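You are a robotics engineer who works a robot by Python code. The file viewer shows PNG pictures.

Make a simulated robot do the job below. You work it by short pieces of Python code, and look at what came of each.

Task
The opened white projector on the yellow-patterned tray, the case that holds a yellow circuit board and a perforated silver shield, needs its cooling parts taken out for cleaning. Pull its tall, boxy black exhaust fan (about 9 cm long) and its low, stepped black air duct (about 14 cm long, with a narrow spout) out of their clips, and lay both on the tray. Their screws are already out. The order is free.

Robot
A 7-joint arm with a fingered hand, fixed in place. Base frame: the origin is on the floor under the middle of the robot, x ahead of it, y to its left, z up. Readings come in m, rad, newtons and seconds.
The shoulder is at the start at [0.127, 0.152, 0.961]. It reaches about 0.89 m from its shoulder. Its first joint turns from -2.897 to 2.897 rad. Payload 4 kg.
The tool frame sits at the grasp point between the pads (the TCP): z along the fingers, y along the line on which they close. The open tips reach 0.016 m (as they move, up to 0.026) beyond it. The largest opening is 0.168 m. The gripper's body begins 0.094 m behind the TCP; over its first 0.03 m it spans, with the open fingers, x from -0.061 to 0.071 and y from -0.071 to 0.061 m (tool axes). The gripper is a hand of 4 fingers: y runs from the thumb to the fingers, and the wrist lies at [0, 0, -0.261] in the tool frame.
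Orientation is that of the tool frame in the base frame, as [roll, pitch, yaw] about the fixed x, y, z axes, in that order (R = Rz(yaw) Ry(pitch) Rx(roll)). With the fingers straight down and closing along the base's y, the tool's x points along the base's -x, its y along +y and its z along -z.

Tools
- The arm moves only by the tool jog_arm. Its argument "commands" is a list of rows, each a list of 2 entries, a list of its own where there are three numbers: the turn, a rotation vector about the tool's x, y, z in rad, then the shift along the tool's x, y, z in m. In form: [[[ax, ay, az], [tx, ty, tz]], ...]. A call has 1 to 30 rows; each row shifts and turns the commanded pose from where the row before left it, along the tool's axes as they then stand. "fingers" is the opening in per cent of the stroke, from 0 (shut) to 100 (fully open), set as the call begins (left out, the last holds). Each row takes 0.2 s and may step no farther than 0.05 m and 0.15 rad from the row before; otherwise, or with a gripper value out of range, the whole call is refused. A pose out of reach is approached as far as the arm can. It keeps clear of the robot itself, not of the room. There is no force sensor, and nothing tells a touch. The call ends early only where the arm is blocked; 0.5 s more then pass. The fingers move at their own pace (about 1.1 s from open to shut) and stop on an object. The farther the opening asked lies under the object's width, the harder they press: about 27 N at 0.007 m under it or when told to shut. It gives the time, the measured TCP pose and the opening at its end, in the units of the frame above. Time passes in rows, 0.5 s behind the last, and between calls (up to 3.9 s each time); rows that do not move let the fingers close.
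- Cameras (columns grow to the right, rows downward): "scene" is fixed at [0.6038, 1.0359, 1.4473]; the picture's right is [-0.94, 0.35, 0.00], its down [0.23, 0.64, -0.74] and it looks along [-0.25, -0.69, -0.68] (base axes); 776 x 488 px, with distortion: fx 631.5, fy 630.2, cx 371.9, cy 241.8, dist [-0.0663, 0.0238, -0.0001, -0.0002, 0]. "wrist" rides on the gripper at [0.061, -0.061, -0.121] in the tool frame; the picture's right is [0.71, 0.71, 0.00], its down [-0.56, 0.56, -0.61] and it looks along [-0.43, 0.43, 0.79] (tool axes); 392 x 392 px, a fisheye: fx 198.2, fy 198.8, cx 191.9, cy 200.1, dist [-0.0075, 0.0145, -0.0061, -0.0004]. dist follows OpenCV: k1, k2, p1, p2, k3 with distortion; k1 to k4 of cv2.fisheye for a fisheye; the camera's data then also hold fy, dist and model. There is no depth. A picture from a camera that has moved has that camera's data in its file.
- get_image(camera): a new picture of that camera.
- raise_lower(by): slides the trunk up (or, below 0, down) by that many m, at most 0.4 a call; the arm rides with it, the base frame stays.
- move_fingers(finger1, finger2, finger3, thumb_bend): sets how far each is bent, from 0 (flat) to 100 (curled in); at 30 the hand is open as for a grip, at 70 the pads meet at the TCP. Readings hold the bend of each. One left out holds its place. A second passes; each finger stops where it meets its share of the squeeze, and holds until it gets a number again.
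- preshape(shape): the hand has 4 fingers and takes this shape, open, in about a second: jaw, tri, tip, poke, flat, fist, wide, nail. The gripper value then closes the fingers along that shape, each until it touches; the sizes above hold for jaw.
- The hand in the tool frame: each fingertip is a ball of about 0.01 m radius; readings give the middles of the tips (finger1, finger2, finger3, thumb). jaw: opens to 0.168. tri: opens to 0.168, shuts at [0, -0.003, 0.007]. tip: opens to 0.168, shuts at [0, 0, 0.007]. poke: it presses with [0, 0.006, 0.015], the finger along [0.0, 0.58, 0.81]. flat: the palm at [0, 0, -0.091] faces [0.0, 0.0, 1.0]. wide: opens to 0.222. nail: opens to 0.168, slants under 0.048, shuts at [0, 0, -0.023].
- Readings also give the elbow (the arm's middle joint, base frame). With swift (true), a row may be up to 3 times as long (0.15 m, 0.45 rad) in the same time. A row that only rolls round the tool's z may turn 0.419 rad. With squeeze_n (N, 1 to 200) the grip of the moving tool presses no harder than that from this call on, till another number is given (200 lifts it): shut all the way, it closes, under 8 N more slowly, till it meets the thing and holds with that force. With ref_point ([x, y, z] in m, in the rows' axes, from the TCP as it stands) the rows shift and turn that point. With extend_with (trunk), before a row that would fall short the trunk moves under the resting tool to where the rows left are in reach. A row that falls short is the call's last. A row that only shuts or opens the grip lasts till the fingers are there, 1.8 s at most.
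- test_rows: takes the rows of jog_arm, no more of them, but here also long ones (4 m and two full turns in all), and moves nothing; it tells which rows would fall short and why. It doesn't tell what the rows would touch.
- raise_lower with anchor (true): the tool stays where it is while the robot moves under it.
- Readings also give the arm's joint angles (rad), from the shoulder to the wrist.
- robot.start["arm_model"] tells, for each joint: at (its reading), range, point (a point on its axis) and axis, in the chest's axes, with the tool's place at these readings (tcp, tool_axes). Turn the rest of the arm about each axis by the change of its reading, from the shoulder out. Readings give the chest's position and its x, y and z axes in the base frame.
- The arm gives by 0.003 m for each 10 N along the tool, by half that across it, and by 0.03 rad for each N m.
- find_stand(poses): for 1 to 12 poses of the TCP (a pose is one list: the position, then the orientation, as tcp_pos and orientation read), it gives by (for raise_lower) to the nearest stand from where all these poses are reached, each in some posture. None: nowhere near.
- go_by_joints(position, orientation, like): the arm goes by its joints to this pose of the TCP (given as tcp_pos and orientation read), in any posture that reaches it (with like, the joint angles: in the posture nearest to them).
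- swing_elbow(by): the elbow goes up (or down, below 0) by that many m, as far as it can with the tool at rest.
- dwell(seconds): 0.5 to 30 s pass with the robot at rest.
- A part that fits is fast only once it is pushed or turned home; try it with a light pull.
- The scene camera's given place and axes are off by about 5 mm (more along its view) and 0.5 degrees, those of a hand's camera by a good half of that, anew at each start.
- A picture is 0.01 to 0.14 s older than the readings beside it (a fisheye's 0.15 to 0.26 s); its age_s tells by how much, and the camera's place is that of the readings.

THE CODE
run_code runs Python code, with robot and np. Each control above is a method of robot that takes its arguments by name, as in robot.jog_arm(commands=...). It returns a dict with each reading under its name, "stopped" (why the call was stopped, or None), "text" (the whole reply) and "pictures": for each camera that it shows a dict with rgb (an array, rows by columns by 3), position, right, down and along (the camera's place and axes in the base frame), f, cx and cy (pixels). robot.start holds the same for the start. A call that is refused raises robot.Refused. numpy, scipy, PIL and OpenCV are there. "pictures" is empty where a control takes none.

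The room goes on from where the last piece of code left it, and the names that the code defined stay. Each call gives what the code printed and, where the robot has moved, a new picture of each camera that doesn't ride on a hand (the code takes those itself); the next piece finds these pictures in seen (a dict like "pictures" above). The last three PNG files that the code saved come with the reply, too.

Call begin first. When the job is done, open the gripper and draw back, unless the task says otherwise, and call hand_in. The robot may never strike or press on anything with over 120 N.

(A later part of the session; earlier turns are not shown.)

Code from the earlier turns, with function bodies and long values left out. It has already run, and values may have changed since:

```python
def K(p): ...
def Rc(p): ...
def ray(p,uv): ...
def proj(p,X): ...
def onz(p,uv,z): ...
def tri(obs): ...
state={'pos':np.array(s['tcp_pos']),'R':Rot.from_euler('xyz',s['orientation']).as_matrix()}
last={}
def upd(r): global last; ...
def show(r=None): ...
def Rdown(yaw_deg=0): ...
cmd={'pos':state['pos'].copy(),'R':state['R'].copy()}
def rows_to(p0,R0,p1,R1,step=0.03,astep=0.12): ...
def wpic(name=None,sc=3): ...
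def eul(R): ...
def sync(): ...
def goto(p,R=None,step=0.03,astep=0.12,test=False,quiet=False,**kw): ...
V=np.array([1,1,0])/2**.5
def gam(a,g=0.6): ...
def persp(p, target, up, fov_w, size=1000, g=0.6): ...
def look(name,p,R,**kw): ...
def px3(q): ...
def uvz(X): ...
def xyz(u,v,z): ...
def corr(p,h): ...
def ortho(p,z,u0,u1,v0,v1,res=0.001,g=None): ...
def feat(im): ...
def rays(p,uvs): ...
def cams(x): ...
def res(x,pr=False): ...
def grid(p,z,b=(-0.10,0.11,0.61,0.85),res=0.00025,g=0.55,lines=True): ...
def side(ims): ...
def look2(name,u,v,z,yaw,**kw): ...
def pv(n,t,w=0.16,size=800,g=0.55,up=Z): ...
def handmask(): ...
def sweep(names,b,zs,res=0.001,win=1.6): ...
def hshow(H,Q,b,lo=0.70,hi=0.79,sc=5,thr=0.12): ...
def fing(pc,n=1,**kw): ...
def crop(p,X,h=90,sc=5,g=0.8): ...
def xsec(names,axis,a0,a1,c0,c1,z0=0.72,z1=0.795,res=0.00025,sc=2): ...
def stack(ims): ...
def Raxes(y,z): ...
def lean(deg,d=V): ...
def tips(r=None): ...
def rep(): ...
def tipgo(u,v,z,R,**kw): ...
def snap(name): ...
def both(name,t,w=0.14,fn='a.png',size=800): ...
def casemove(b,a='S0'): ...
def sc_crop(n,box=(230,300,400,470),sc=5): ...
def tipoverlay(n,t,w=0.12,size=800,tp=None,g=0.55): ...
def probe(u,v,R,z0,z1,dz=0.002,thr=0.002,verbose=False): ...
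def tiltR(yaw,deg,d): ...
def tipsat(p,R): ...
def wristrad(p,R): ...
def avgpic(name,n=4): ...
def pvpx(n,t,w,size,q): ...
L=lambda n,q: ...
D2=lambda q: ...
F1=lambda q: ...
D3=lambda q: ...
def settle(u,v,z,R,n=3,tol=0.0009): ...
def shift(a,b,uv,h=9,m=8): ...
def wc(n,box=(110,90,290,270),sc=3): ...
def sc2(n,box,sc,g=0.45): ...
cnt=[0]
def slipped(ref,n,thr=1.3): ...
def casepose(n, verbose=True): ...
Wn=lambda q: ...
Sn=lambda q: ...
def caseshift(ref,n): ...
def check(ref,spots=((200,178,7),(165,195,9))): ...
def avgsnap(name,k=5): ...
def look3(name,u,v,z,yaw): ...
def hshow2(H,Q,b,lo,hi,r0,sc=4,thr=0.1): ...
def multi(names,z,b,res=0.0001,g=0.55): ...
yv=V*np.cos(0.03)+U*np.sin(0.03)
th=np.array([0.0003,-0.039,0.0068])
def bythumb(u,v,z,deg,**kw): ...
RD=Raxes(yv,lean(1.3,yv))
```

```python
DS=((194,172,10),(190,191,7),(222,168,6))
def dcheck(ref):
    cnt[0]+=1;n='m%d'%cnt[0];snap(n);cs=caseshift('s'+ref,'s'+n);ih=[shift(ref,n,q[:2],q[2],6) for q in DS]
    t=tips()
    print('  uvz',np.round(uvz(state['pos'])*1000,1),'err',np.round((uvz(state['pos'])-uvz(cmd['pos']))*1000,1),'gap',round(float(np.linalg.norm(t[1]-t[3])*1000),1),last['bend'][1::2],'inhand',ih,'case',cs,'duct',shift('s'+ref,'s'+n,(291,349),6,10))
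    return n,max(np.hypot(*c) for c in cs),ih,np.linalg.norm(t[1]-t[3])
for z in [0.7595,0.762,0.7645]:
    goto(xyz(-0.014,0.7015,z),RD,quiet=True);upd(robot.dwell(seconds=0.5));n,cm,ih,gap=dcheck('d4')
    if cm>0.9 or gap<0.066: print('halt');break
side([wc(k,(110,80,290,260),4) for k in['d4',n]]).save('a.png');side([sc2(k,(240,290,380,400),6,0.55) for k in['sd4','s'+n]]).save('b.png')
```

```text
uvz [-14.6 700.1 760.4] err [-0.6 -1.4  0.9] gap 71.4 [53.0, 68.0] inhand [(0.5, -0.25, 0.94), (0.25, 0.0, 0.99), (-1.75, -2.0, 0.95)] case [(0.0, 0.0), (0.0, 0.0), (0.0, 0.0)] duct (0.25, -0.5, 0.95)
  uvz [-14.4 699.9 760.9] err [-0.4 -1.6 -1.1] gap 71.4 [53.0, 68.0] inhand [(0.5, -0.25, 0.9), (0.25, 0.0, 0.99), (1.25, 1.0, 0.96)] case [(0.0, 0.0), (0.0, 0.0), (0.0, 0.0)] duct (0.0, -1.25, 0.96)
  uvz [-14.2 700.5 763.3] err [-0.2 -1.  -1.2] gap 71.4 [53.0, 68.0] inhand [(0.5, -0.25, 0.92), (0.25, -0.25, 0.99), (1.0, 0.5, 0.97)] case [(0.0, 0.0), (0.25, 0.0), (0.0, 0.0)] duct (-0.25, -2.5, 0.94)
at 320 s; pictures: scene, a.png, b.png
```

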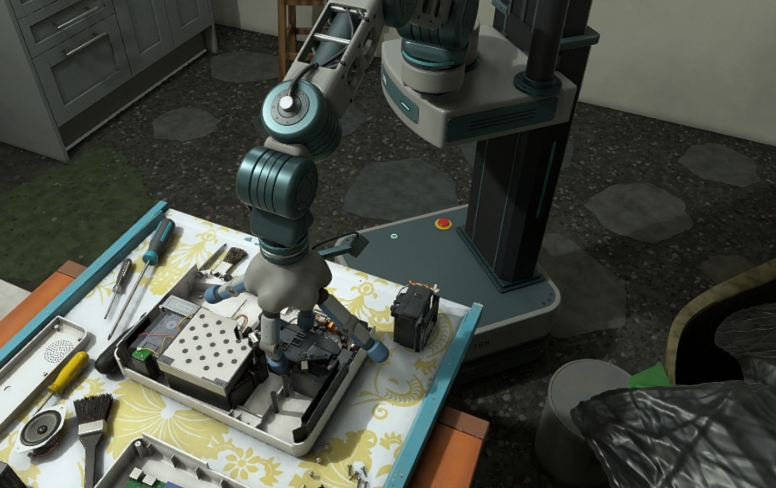

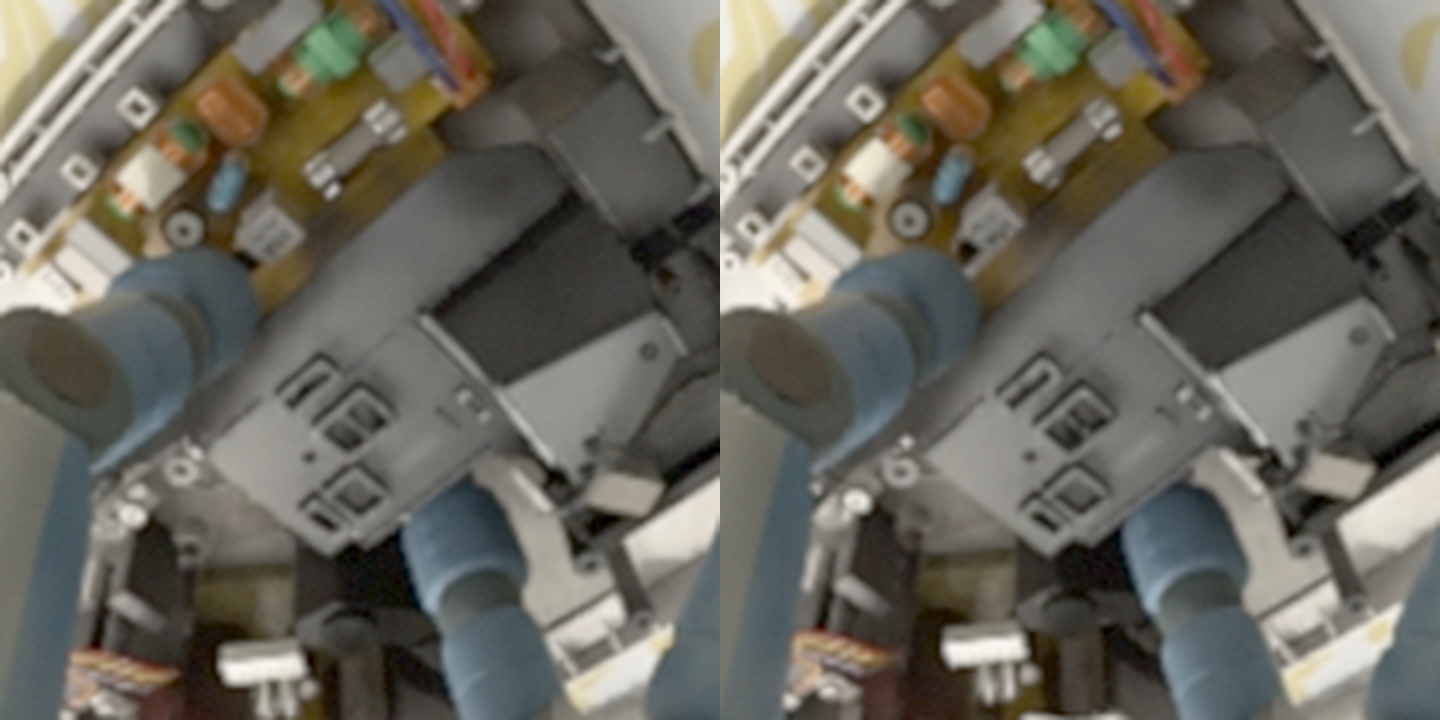

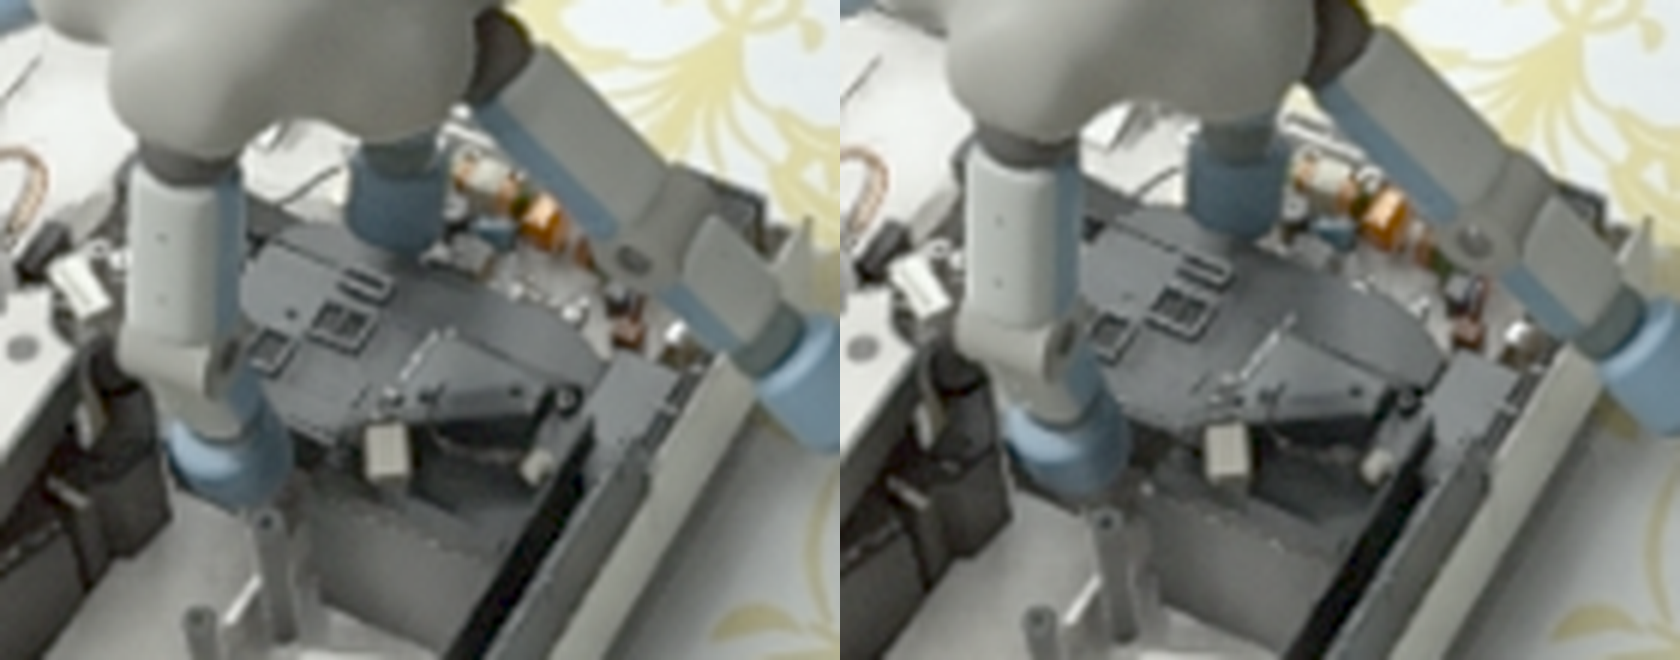

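```python
snap('d5');DS=((194,172,10),(190,191,7),(197,205,7))
for z in np.arange(0.767,0.80,0.0025):
    goto(xyz(-0.0145,0.701,z),RD,quiet=True);upd(robot.dwell(seconds=0.5));n,cm,ih,gap=dcheck('d5')
    e=uvz(state['pos'])-uvz(cmd['pos'])
    if cm>0.6 or gap<0.068 or e[2]<-0.003 or np.hypot(*ih[1][:2])>0.9: print('halt');break
side([wc(k,(110,80,290,260),4) for k in['d5',n]]).save('a.png');side([sc2(k,(240,280,380,400),6,0.55) for k in['sd5','s'+n]]).save('b.png')
```

```text
uvz [-14.8 700.2 767. ] err [-0.3 -0.8  0. ] gap 70.2 [53.0, 68.0] inhand [(0.0, 0.25, 0.91), (0.25, 0.25, 0.99), (0.25, 0.0, 0.97)] case [(0.0, 0.0), (0.25, 0.0), (0.0, 0.0)] duct (-0.5, -1.75, 0.96)
  uvz [-15.3 699.8 770.6] err [-0.8 -1.2  1.1] gap 70.2 [53.0, 68.0] inhand [(0.0, 0.5, 0.9), (0.5, 0.25, 0.98), (1.0, 0.0, 0.94)] case [(0.0, 0.0), (0.25, 0.0), (0.0, 0.0)] duct (-1.0, -3.0, 0.95)
  uvz [-14.8 700.2 771.7] err [-0.3 -0.8 -0.3] gap 70.2 [53.0, 68.0] inhand [(0.0, 0.5, 0.89), (0.75, 0.25, 0.98), (0.75, -0.25, 0.94)] case [(0.0, 0.0), (0.0, 0.0), (0.0, 0.0)] duct (-1.25, -3.5, 0.94)
  uvz [-15.2 700.4 773.7] err [-0.7 -0.6 -0.8] gap 70.2 [53.0, 68.0] inhand [(0.25, 0.5, 0.92), (0.75, 0.0, 0.99), (0.75, -0.25, 0.94)] case [(0.0, 0.0), (0.0, -0.25), (0.0, 0.0)] duct (-1.0, -4.5, 0.95)
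  uvz [-13.3 700.5 777.6] err [ 1.2 -0.5  0.6] gap 71.0 [53.0, 68.0] inhand [(1.5, 0.0, 0.93), (1.25, 0.75, 0.97), (1.5, 0.5, 0.88)] case [(0.0, 0.0), (0.5, -0.25), (0.0, 0.0)] duct (-1.0, -5.75, 0.94)
halt
at 326 s; pictures: scene, a.png, b.png
```

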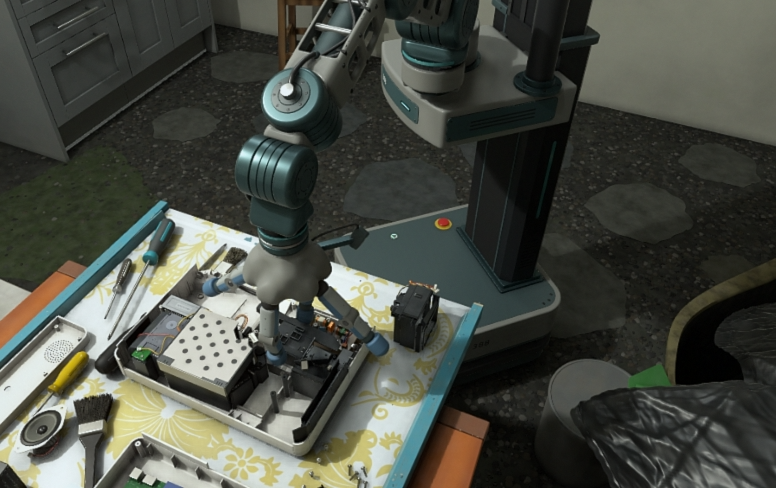

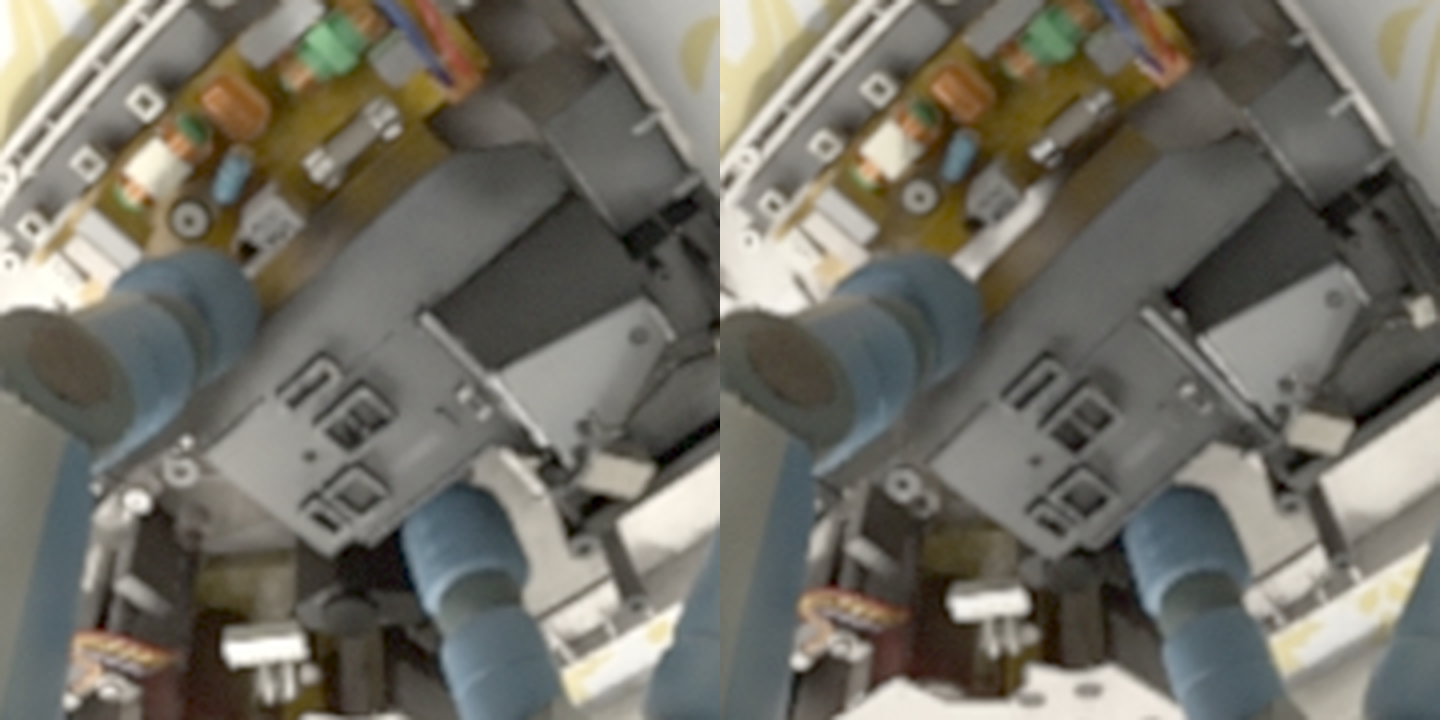

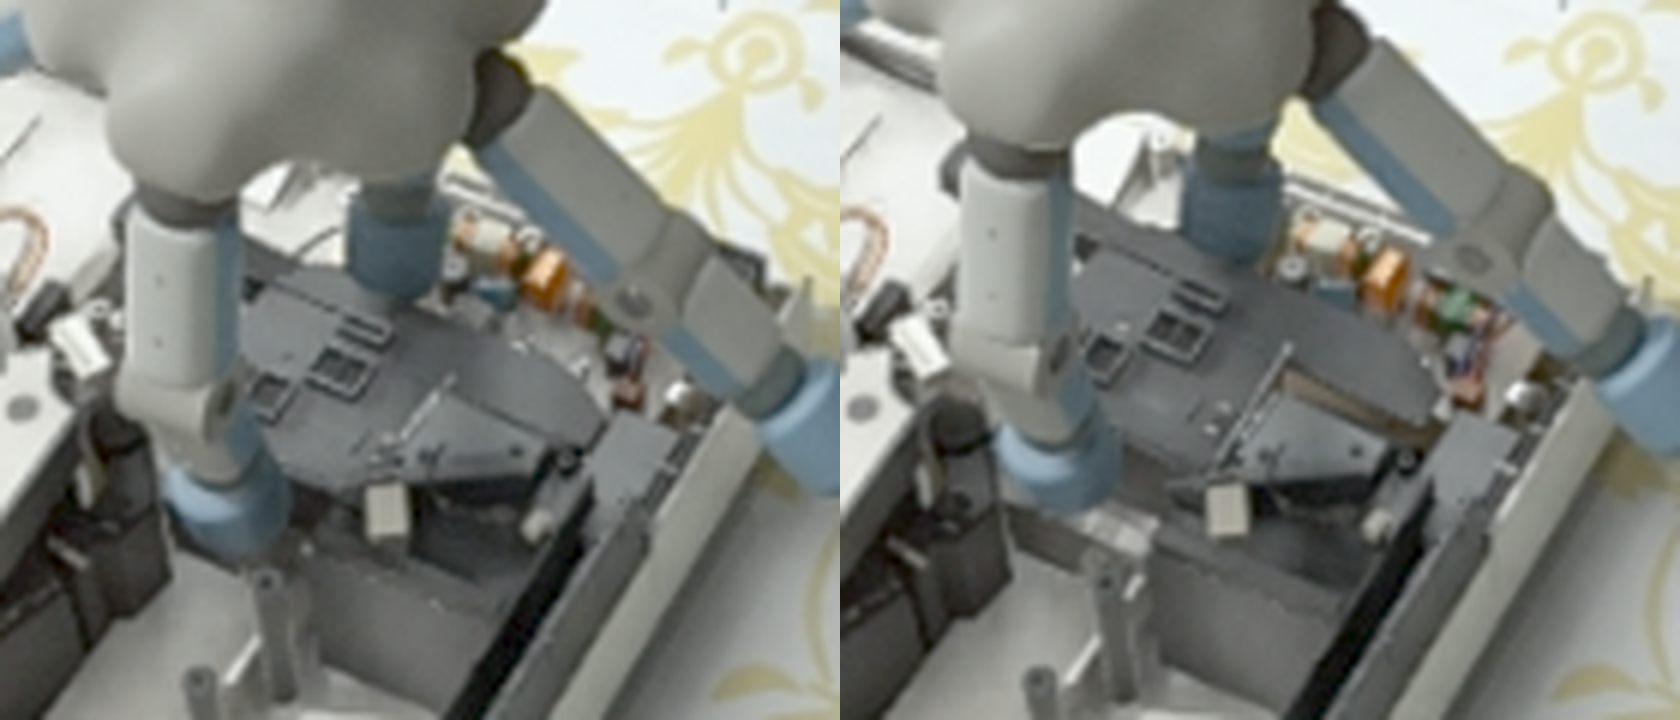

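```python
avgsnap('d6')
pv('d6',(0.005,0.705,0.765),0.13,1100,0.45).save('a.png');pv('sd6',(0.005,0.705,0.765),0.15,1100,0.45).save('b.png')
print(last['fingertips'])
```

```text
[[0.1282, 0.0005, -0.0169], [-0.0004, 0.0418, 0.0147], [-0.1289, 0.0001, -0.0167], [-0.0004, -0.0292, 0.0158]]
at 326 s; pictures: a.png, b.png
```

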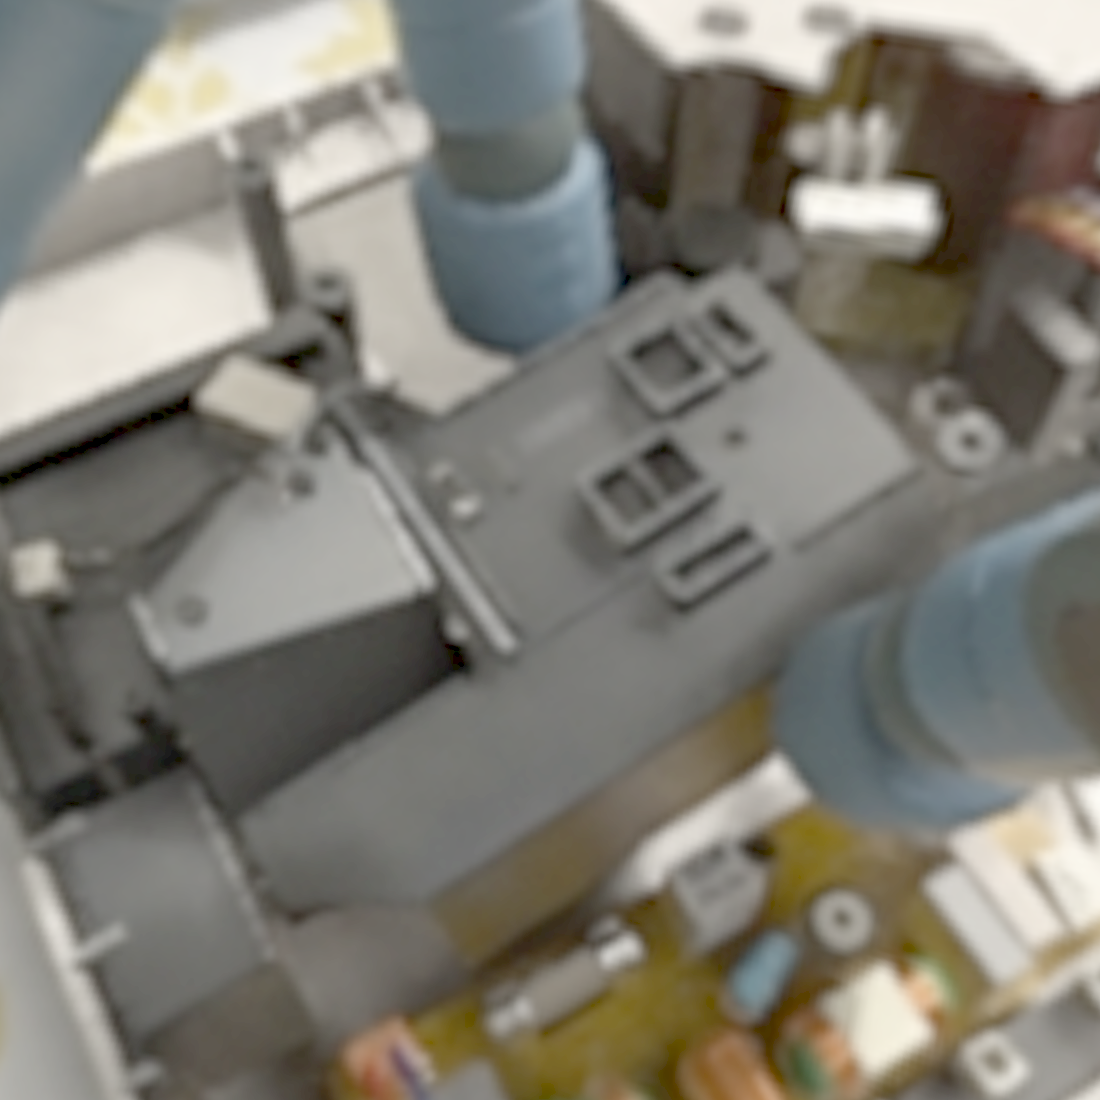

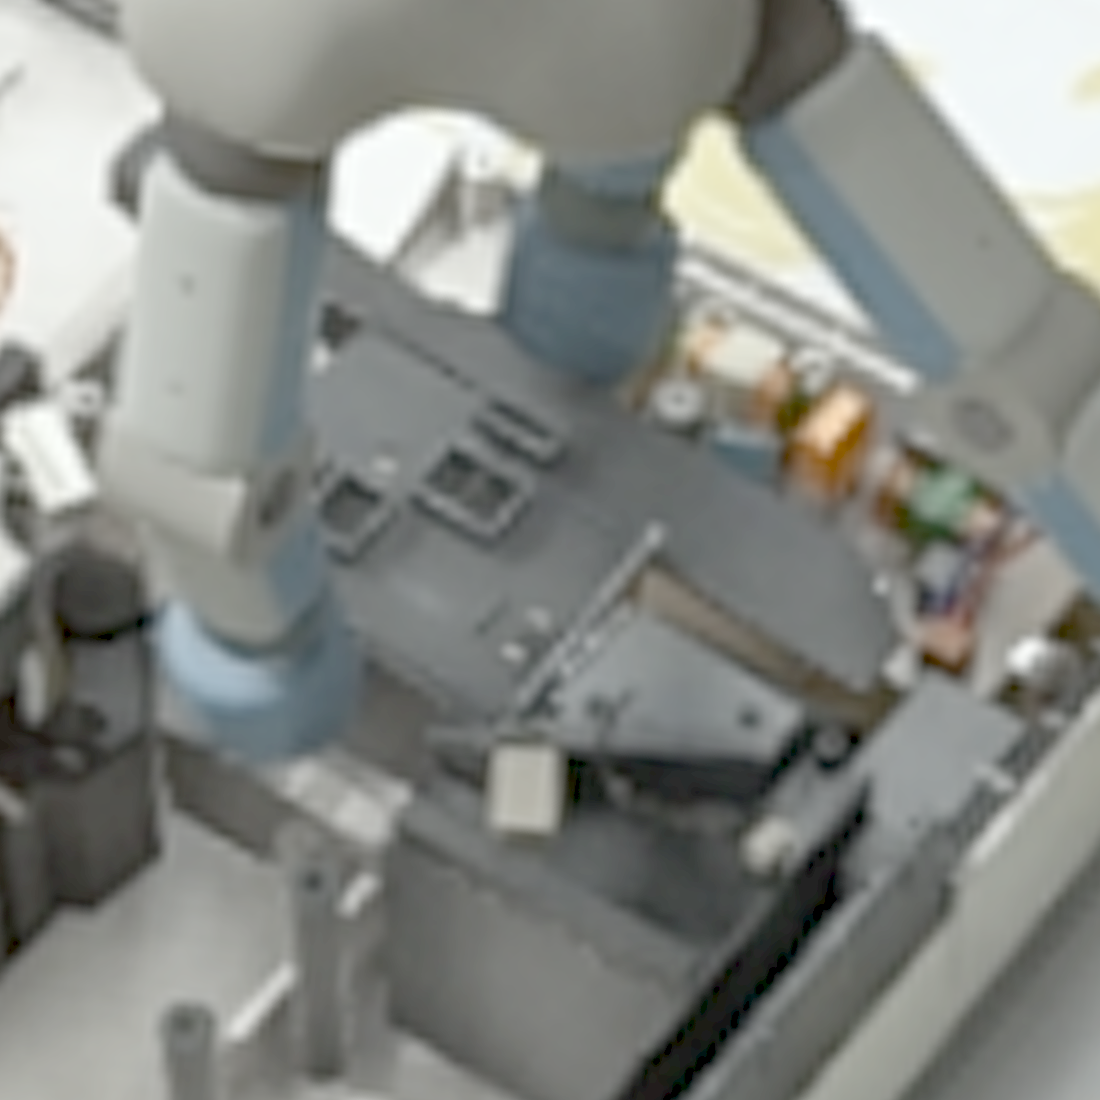

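```python
Wd=lambda q:pvpx('d6',(0.005,0.705,0.765),0.13,1100,q);Sd=lambda q:pvpx('sd6',(0.005,0.705,0.765),0.15,1100,q)
for k,o in {'dot':[Wd((736,437)),Sd((385,464))],'flange near':[Wd((510,645)),Sd((655,533))],'bump1':[Wd((463,508)),Sd((538,617))],'bump2':[Wd((443,474)),Sd((515,652))],'arm tip':[Wd((240,822)),Sd((862,690))],'sq':[Wd((650,487)),Sd((470,490))],'left corner':[Wd((918,468)),Sd((362,322))],'arm bottom':[Wd((470,965)),Wd((470,965))]}.items():
    if k=='arm bottom': continue
    X,e=tri(o);print(k,np.round(uvz(X)*1000,1),e)
# duct's height from the near face's top and bottom corner in the wrist picture
top=onz(*Wd((432,897)),0.763);print(uvz(top));o,d=ray(*Wd((470,965)));t_=((top-o)@V)/(d@V);print(uvz(o+d*t_))
```

```text
dot [-22.  706.3 766.8] [0.0005, 0.0005]
flange near [ 15.8 695.6 766.7] [0.0001, 0.0001]
bump1 [ 10.6 715.6 765. ] [0.0004, 0.0004]
bump2 [ 10.5 721.7 764.2] [0.0001, 0.0001]
arm tip [ 50.2 696.2 757.2] [0.0, 0.0]
sq [ -8.5 704.7 768.4] [0.0001, 0.0001]
left corner [-36.8 689.8 770.3] [0.0003, 0.0003]
[0.0363 0.6761 0.763 ]
[0.0337 0.6761 0.7307]
at 326 s; pictures: none, as the robot has not moved
```

```python
for u,v,z in [(-0.0145,0.6985,0.777),(-0.016,0.6965,0.777),(-0.019,0.6965,0.7775),(-0.020,0.6965,0.780),(-0.020,0.6965,0.7825),(-0.020,0.6965,0.785),(-0.020,0.6965,0.7875),(-0.020,0.6965,0.790)]:
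    goto(xyz(u,v,z),RD,quiet=True);upd(robot.dwell(seconds=0.5));n,cm,ih,gap=dcheck('d6')
    e=uvz(state['pos'])-uvz(cmd['pos'])
    if cm>0.6 or gap<0.068 or e[2]<-0.003 or np.hypot(*ih[1][:2])>1.1: print('halt');break
side([wc(k,(110,80,290,260),4) for k in['d6',n]]).save('a.png');side([sc2(k,(240,280,380,400),6,0.55) for k in['sd6','s'+n]]).save('b.png')
```

```text
uvz [-14.9 697.7 777.8] err [-0.4 -0.8  0.8] gap 71.4 [53.0, 68.0] inhand [(0.75, 0.75, 0.92), (0.75, 0.5, 0.99), (0.75, 0.5, 0.94)] case [(0.0, 0.0), (0.5, -0.25), (0.0, 0.0)] duct (0.0, 0.0, 0.99)
  uvz [-16.5 696.9 778.3] err [-0.5  0.4  1.3] gap 71.4 [53.0, 68.0] inhand [(0.75, 1.75, 0.9), (1.0, 0.75, 0.97), (1.0, 0.25, 0.92)] case [(0.0, 0.0), (-0.75, -3.0), (0.0, 0.0)] duct (-0.25, -2.0, 0.95)
halt
at 328 s; pictures: scene, a.png, b.png
```

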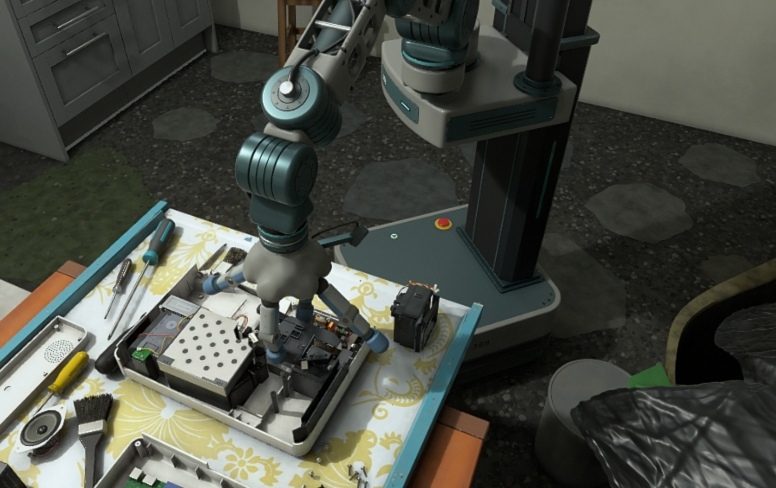

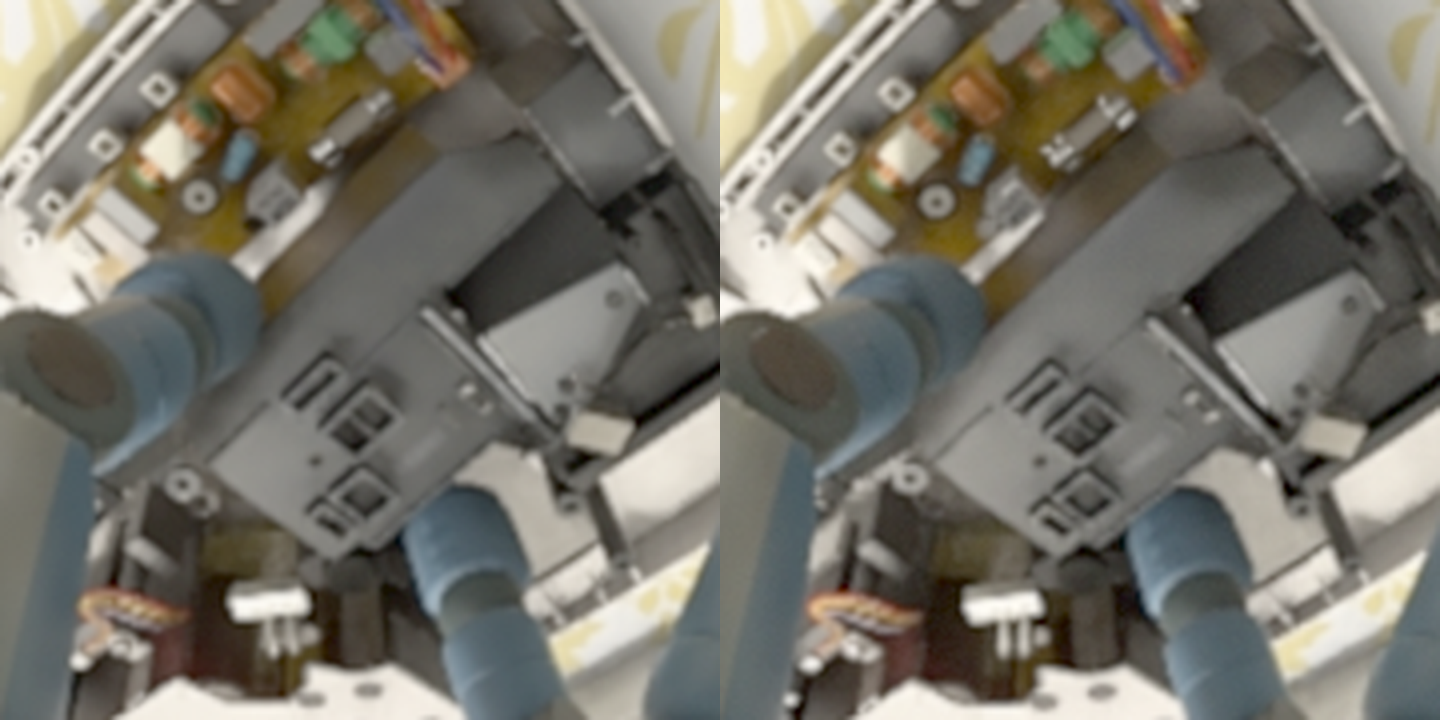

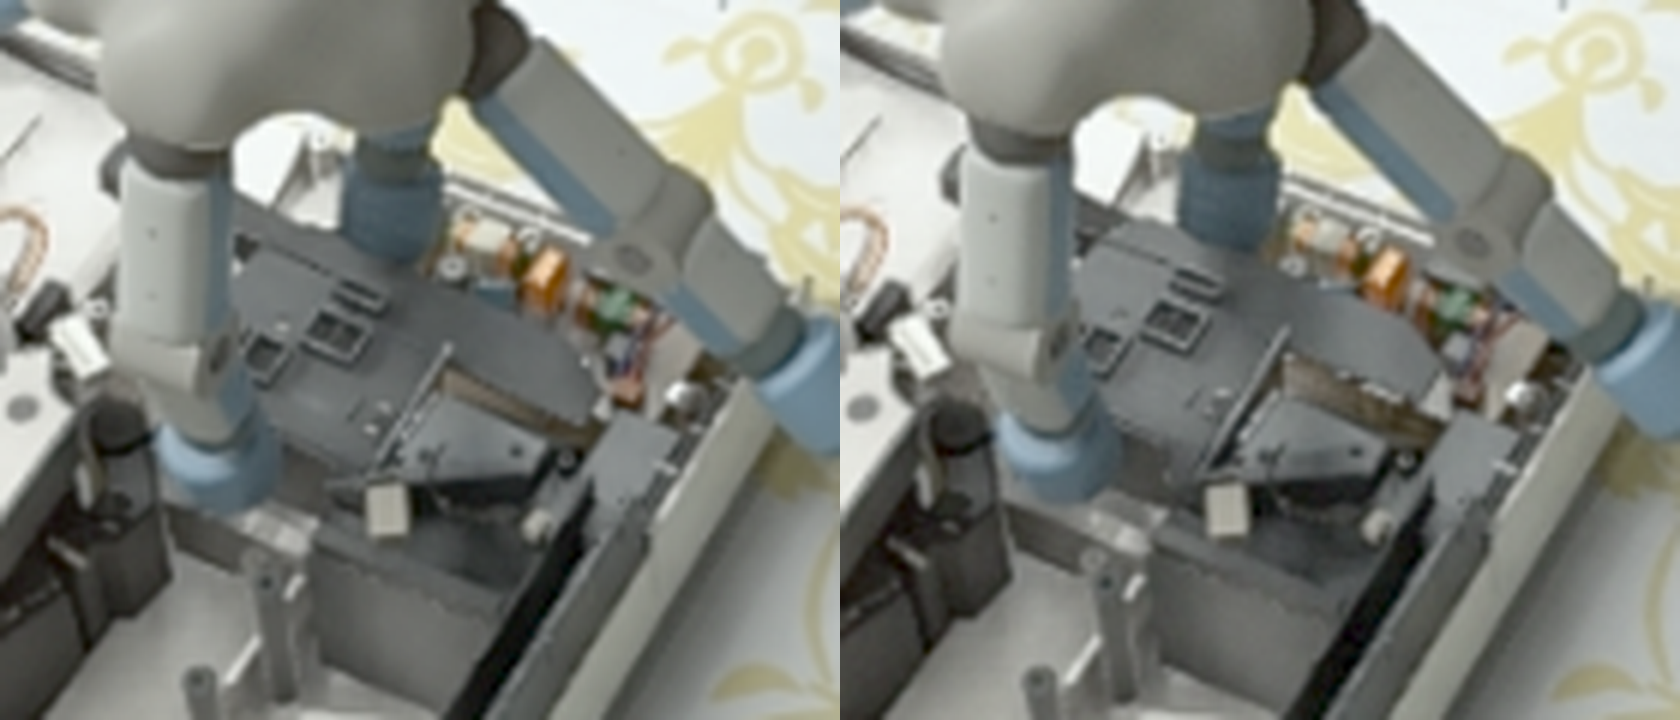

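```python
def caseshift(ref,n): return [shift(ref,n,q,h,6)[:2] for q,h in(((306,452),5),((325,415),8),((133,370),9))]
avgsnap('d7',3)
for u,v,z in [(-0.018,0.6965,0.779),(-0.019,0.6965,0.7815),(-0.019,0.6965,0.784),(-0.019,0.6965,0.7865),(-0.019,0.696,0.789),(-0.019,0.695,0.792),(-0.019,0.694,0.795),(-0.019,0.693,0.798),(-0.019,0.692,0.801)]:
    goto(xyz(u,v,z),RD,quiet=True);upd(robot.dwell(seconds=0.5));n,cm,ih,gap=dcheck('d7')
    e=uvz(state['pos'])-uvz(cmd['pos'])
    if cm>0.6 or gap<0.068 or e[2]<-0.003 or np.hypot(*ih[1][:2])>1.1: print('halt');break
side([wc(k,(110,80,290,260),4) for k in['d7',n]]).save('a.png');side([sc2(k,(240,270,380,400),6,0.55) for k in['sd7','s'+n]]).save('b.png')
```

```text
uvz [-19.2 696.6 781.1] err [-1.2  0.1  2.1] gap 71.4 [53.0, 68.0] inhand [(0.0, 0.0, 1.0), (0.0, 0.0, 0.99), (0.0, 0.0, 1.0)] case [(0.0, 0.0), (0.0, 0.0), (0.0, 0.0)] duct (-1.5, -1.0, 0.99)
  uvz [-19.9 697.4 781.9] err [-0.9  0.9  0.4] gap 71.4 [53.0, 68.0] inhand [(0.0, 0.0, 1.0), (0.0, 0.0, 0.98), (0.0, 0.0, 1.0)] case [(0.0, 0.0), (0.0, 0.0), (0.0, 0.0)] duct (-2.75, -2.75, 0.99)
  uvz [-18.8 696.1 784.5] err [ 0.2 -0.4  0.5] gap 71.4 [53.0, 68.0] inhand [(0.0, 0.0, 1.0), (0.0, 0.0, 1.0), (0.0, 0.0, 1.0)] case [(0.0, 0.0), (0.0, 0.0), (0.0, 0.0)] duct (-2.75, -3.75, 0.98)
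  uvz [-19.4 696.1 788.1] err [-0.4 -0.4  1.6] gap 71.4 [53.0, 68.0] inhand [(0.0, 0.0, 1.0), (0.0, 0.0, 1.0), (0.0, 0.0, 0.99)] case [(0.0, 0.0), (0.0, 0.0), (0.0, 0.0)] duct (-3.0, -4.75, 0.99)
  uvz [-19.6 695.4 790.5] err [-0.6 -0.6  1.5] gap 71.4 [53.0, 68.0] inhand [(0.0, 0.0, 1.0), (0.0, 0.0, 1.0), (0.0, 0.0, 1.0)] case [(0.0, 0.0), (0.0, 0.0), (0.0, 0.0)] duct (-2.0, -6.25, 0.98)
  uvz [-17.7 697.3 793.1] err [1.3 2.3 1.1] gap 71.4 [53.0, 68.0] inhand [(0.0, 0.0, 1.0), (0.25, 0.0, 0.95), (0.0, 0.0, 0.99)] case [(0.0, 0.0), (0.0, 0.0), (0.0, 0.0)] duct (-2.25, -7.25, 0.98)
  uvz [-18.  694.9 796. ] err [1.  0.9 1. ] gap 71.4 [53.0, 68.0] inhand [(0.0, 0.0, 1.0), (0.0, 0.0, 1.0), (0.0, 0.0, 0.99)] case [(0.0, 0.0), (0.0, 0.0), (0.0, 0.0)] duct (-2.25, -9.5, 0.98)
  uvz [-19.4 693.9 799.3] err [-0.4  0.9  1.3] gap 71.4 [53.0, 68.0] inhand [(0.0, 0.0, 0.99), (0.0, 0.0, 0.99), (0.0, 0.0, 0.99)] case [(0.0, 0.0), (0.0, 0.0), (0.0, 0.0)] duct (-0.5, -10.0, 0.92)
  uvz [-19.1 692.4 801.5] err [-0.1  0.4  0.5] gap 71.4 [53.0, 68.0] inhand [(0.0, 0.0, 1.0), (0.0, 0.0, 0.99), (0.0, 0.0, 0.99)] case [(0.0, 0.0), (0.0, 0.0), (0.0, 0.0)] duct (2.0, -10.0, 0.8)
at 338 s; pictures: scene, a.png, b.png
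```

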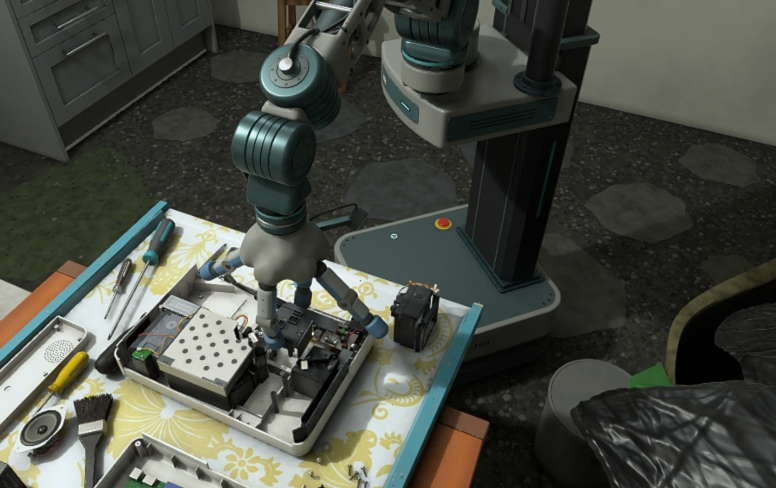

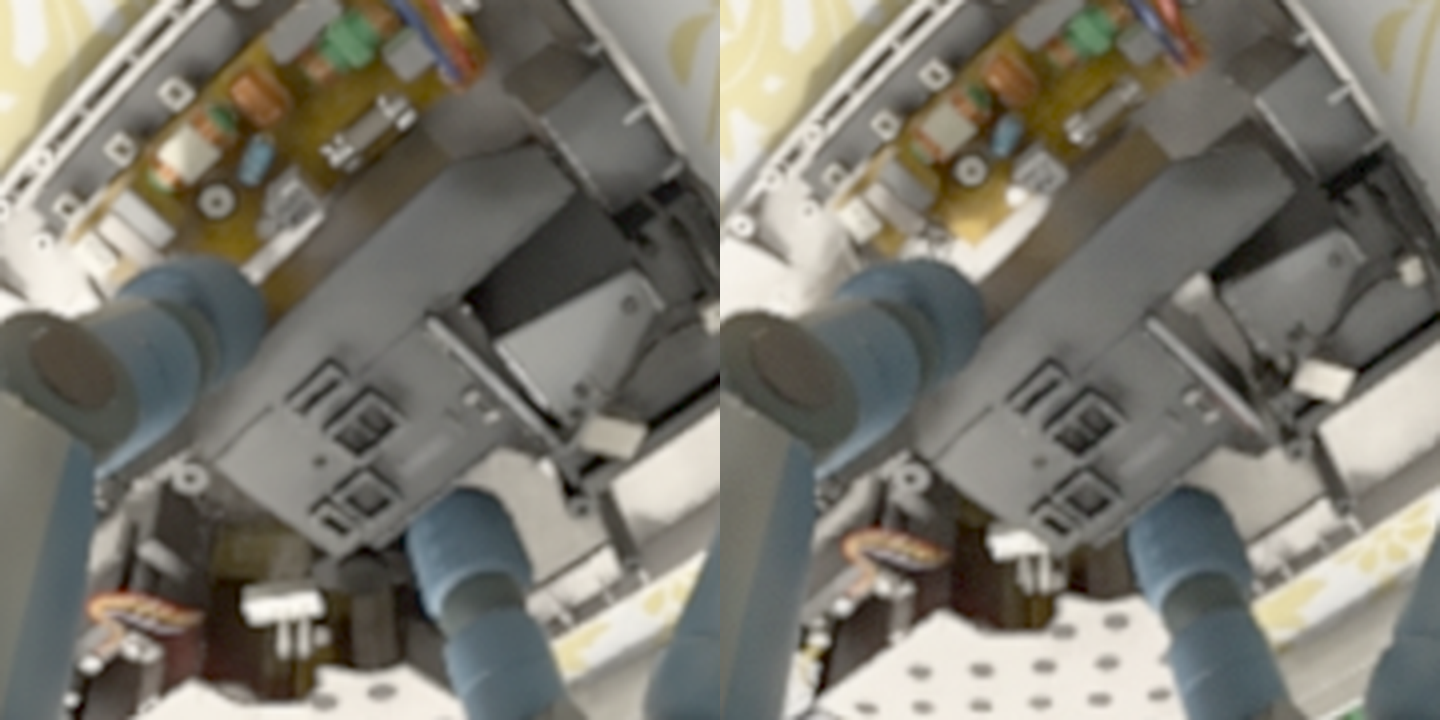

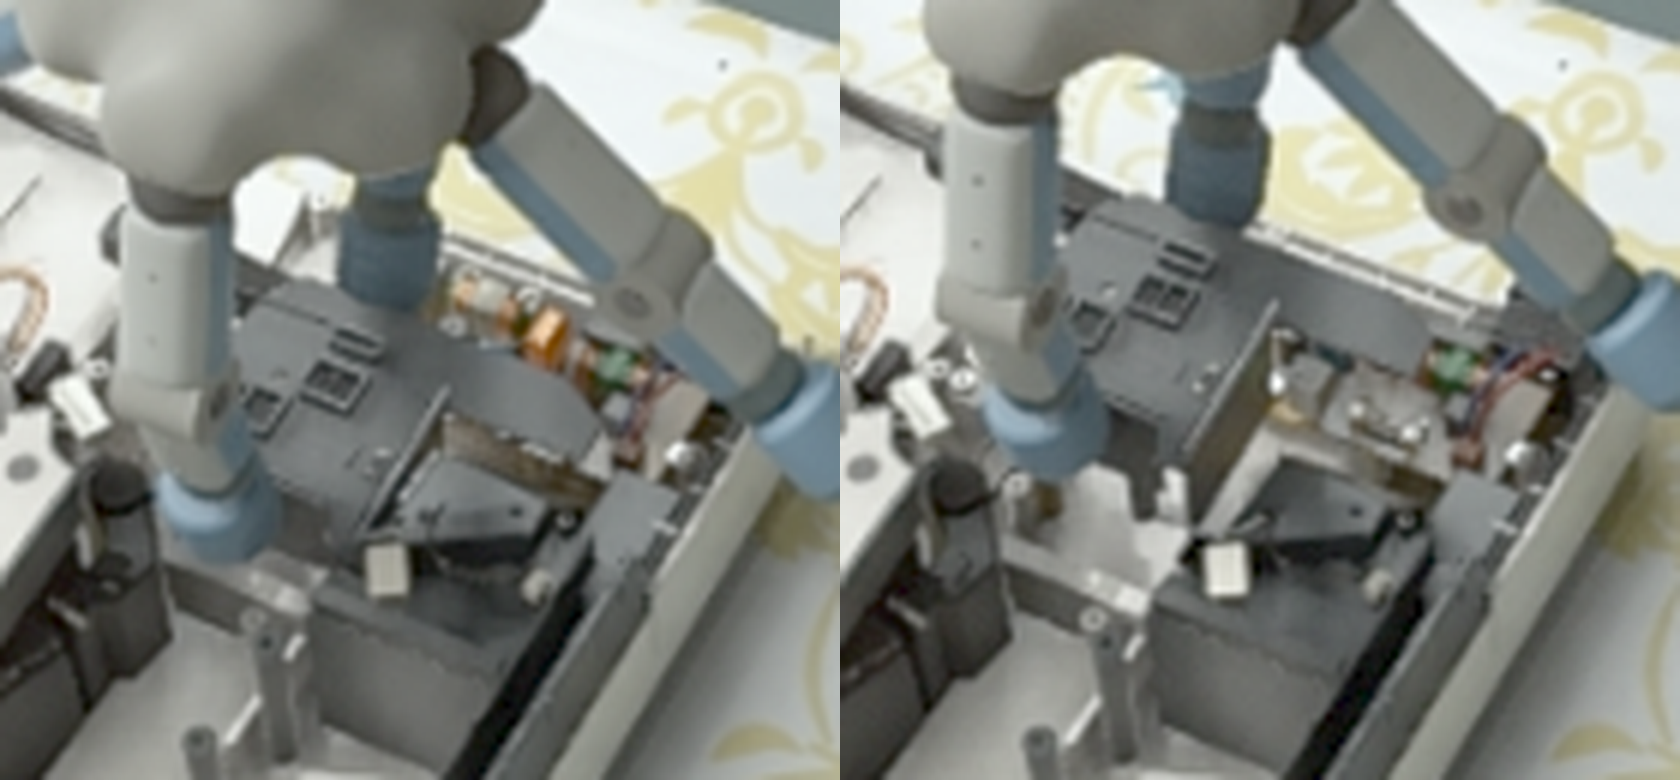

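```python
goto(xyz(-0.019,0.69,0.835),RD,quiet=True,step=0.006);dcheck('d7')
RP=Raxes(V,lean(1.3,V))
print(goto(xyz(-0.09,0.549,0.835),RP,test=True))
goto(xyz(-0.09,0.549,0.835),RP,quiet=True,step=0.01);dcheck('d7')
goto(xyz(-0.09,0.549,0.775),RP,quiet=True,step=0.008);upd(robot.dwell(seconds=0.5));dcheck('d7');print(last['text'])
avgsnap('e0',3)
pv('e0',(-0.085,0.555,0.745),0.2,1000,0.55).save('a.png');pv('se0',(-0.085,0.555,0.745),0.22,1000,0.55).save('b.png')
```

```text
uvz [-20.3 690.9 836.1] err [-1.3  0.9  1.1] gap 71.4 [53.0, 68.0] inhand [(0.0, 0.0, 0.99), (0.0, 0.25, 0.8), (0.0, 0.0, 0.96)] case [(0.0, 0.0), (0.0, 0.0), (0.0, 0.0)] duct (7.75, 2.25, 0.87)
every row is in reach
fingertips at the last pose, as now bent (base frame): [[0.361, 0.415, 0.852], [0.483, 0.355, 0.822], [0.543, 0.233, 0.853], [0.432, 0.305, 0.821]]
  uvz [-89.2 550.1 834.4] err [ 0.8  1.1 -0.6] gap 71.4 [53.0, 68.0] inhand [(0.0, 0.0, 0.96), (-0.25, 0.5, 0.77), (0.25, 0.0, 0.95)] case [(0.0, 0.0), (0.0, 0.0), (0.0, 0.0)] duct (7.75, 2.0, 0.91)
  uvz [-89.  550.6 776.2] err [1.  1.6 1.2] gap 71.4 [53.0, 68.0] inhand [(0.0, 0.0, 0.95), (-4.5, -4.25, 0.72), (0.5, 0.0, 0.95)] case [(0.0, 0.0), (0.0, 0.0), (0.0, 0.0)] duct (7.75, 2.0, 0.91)
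clock: 345.8
tcp_pos: [0.4522, 0.3264, 0.7762]
orientation: [3.117, 0.006, 2.356]
width: 0.1201
shape: fingers
bend: [0.0, 53.0, 0.0, 68.0]
fingertips: [[0.1282, 0.0005, -0.0169], [0.0, 0.0434, 0.0153], [-0.1289, 0.0001, -0.0167], [0.0007, -0.028, 0.0144]]
joint angles: [-1.002, 0.454, 0.504, 2.044, -0.002, 0.569, -0.237]
elbow: [0.2842, 0.2202, 1.2554]
trunk travel left (down, up): [-0.525, 0.065]
chest position: [0.0002, 0.0001, 1.0403]
chest axes: [[1.0, 0.0, 0.0], [0.0, 1.0, -0.0002], [0.0, 0.0002, 1.0]]
at 346 s; pictures: scene, a.png, b.png
```

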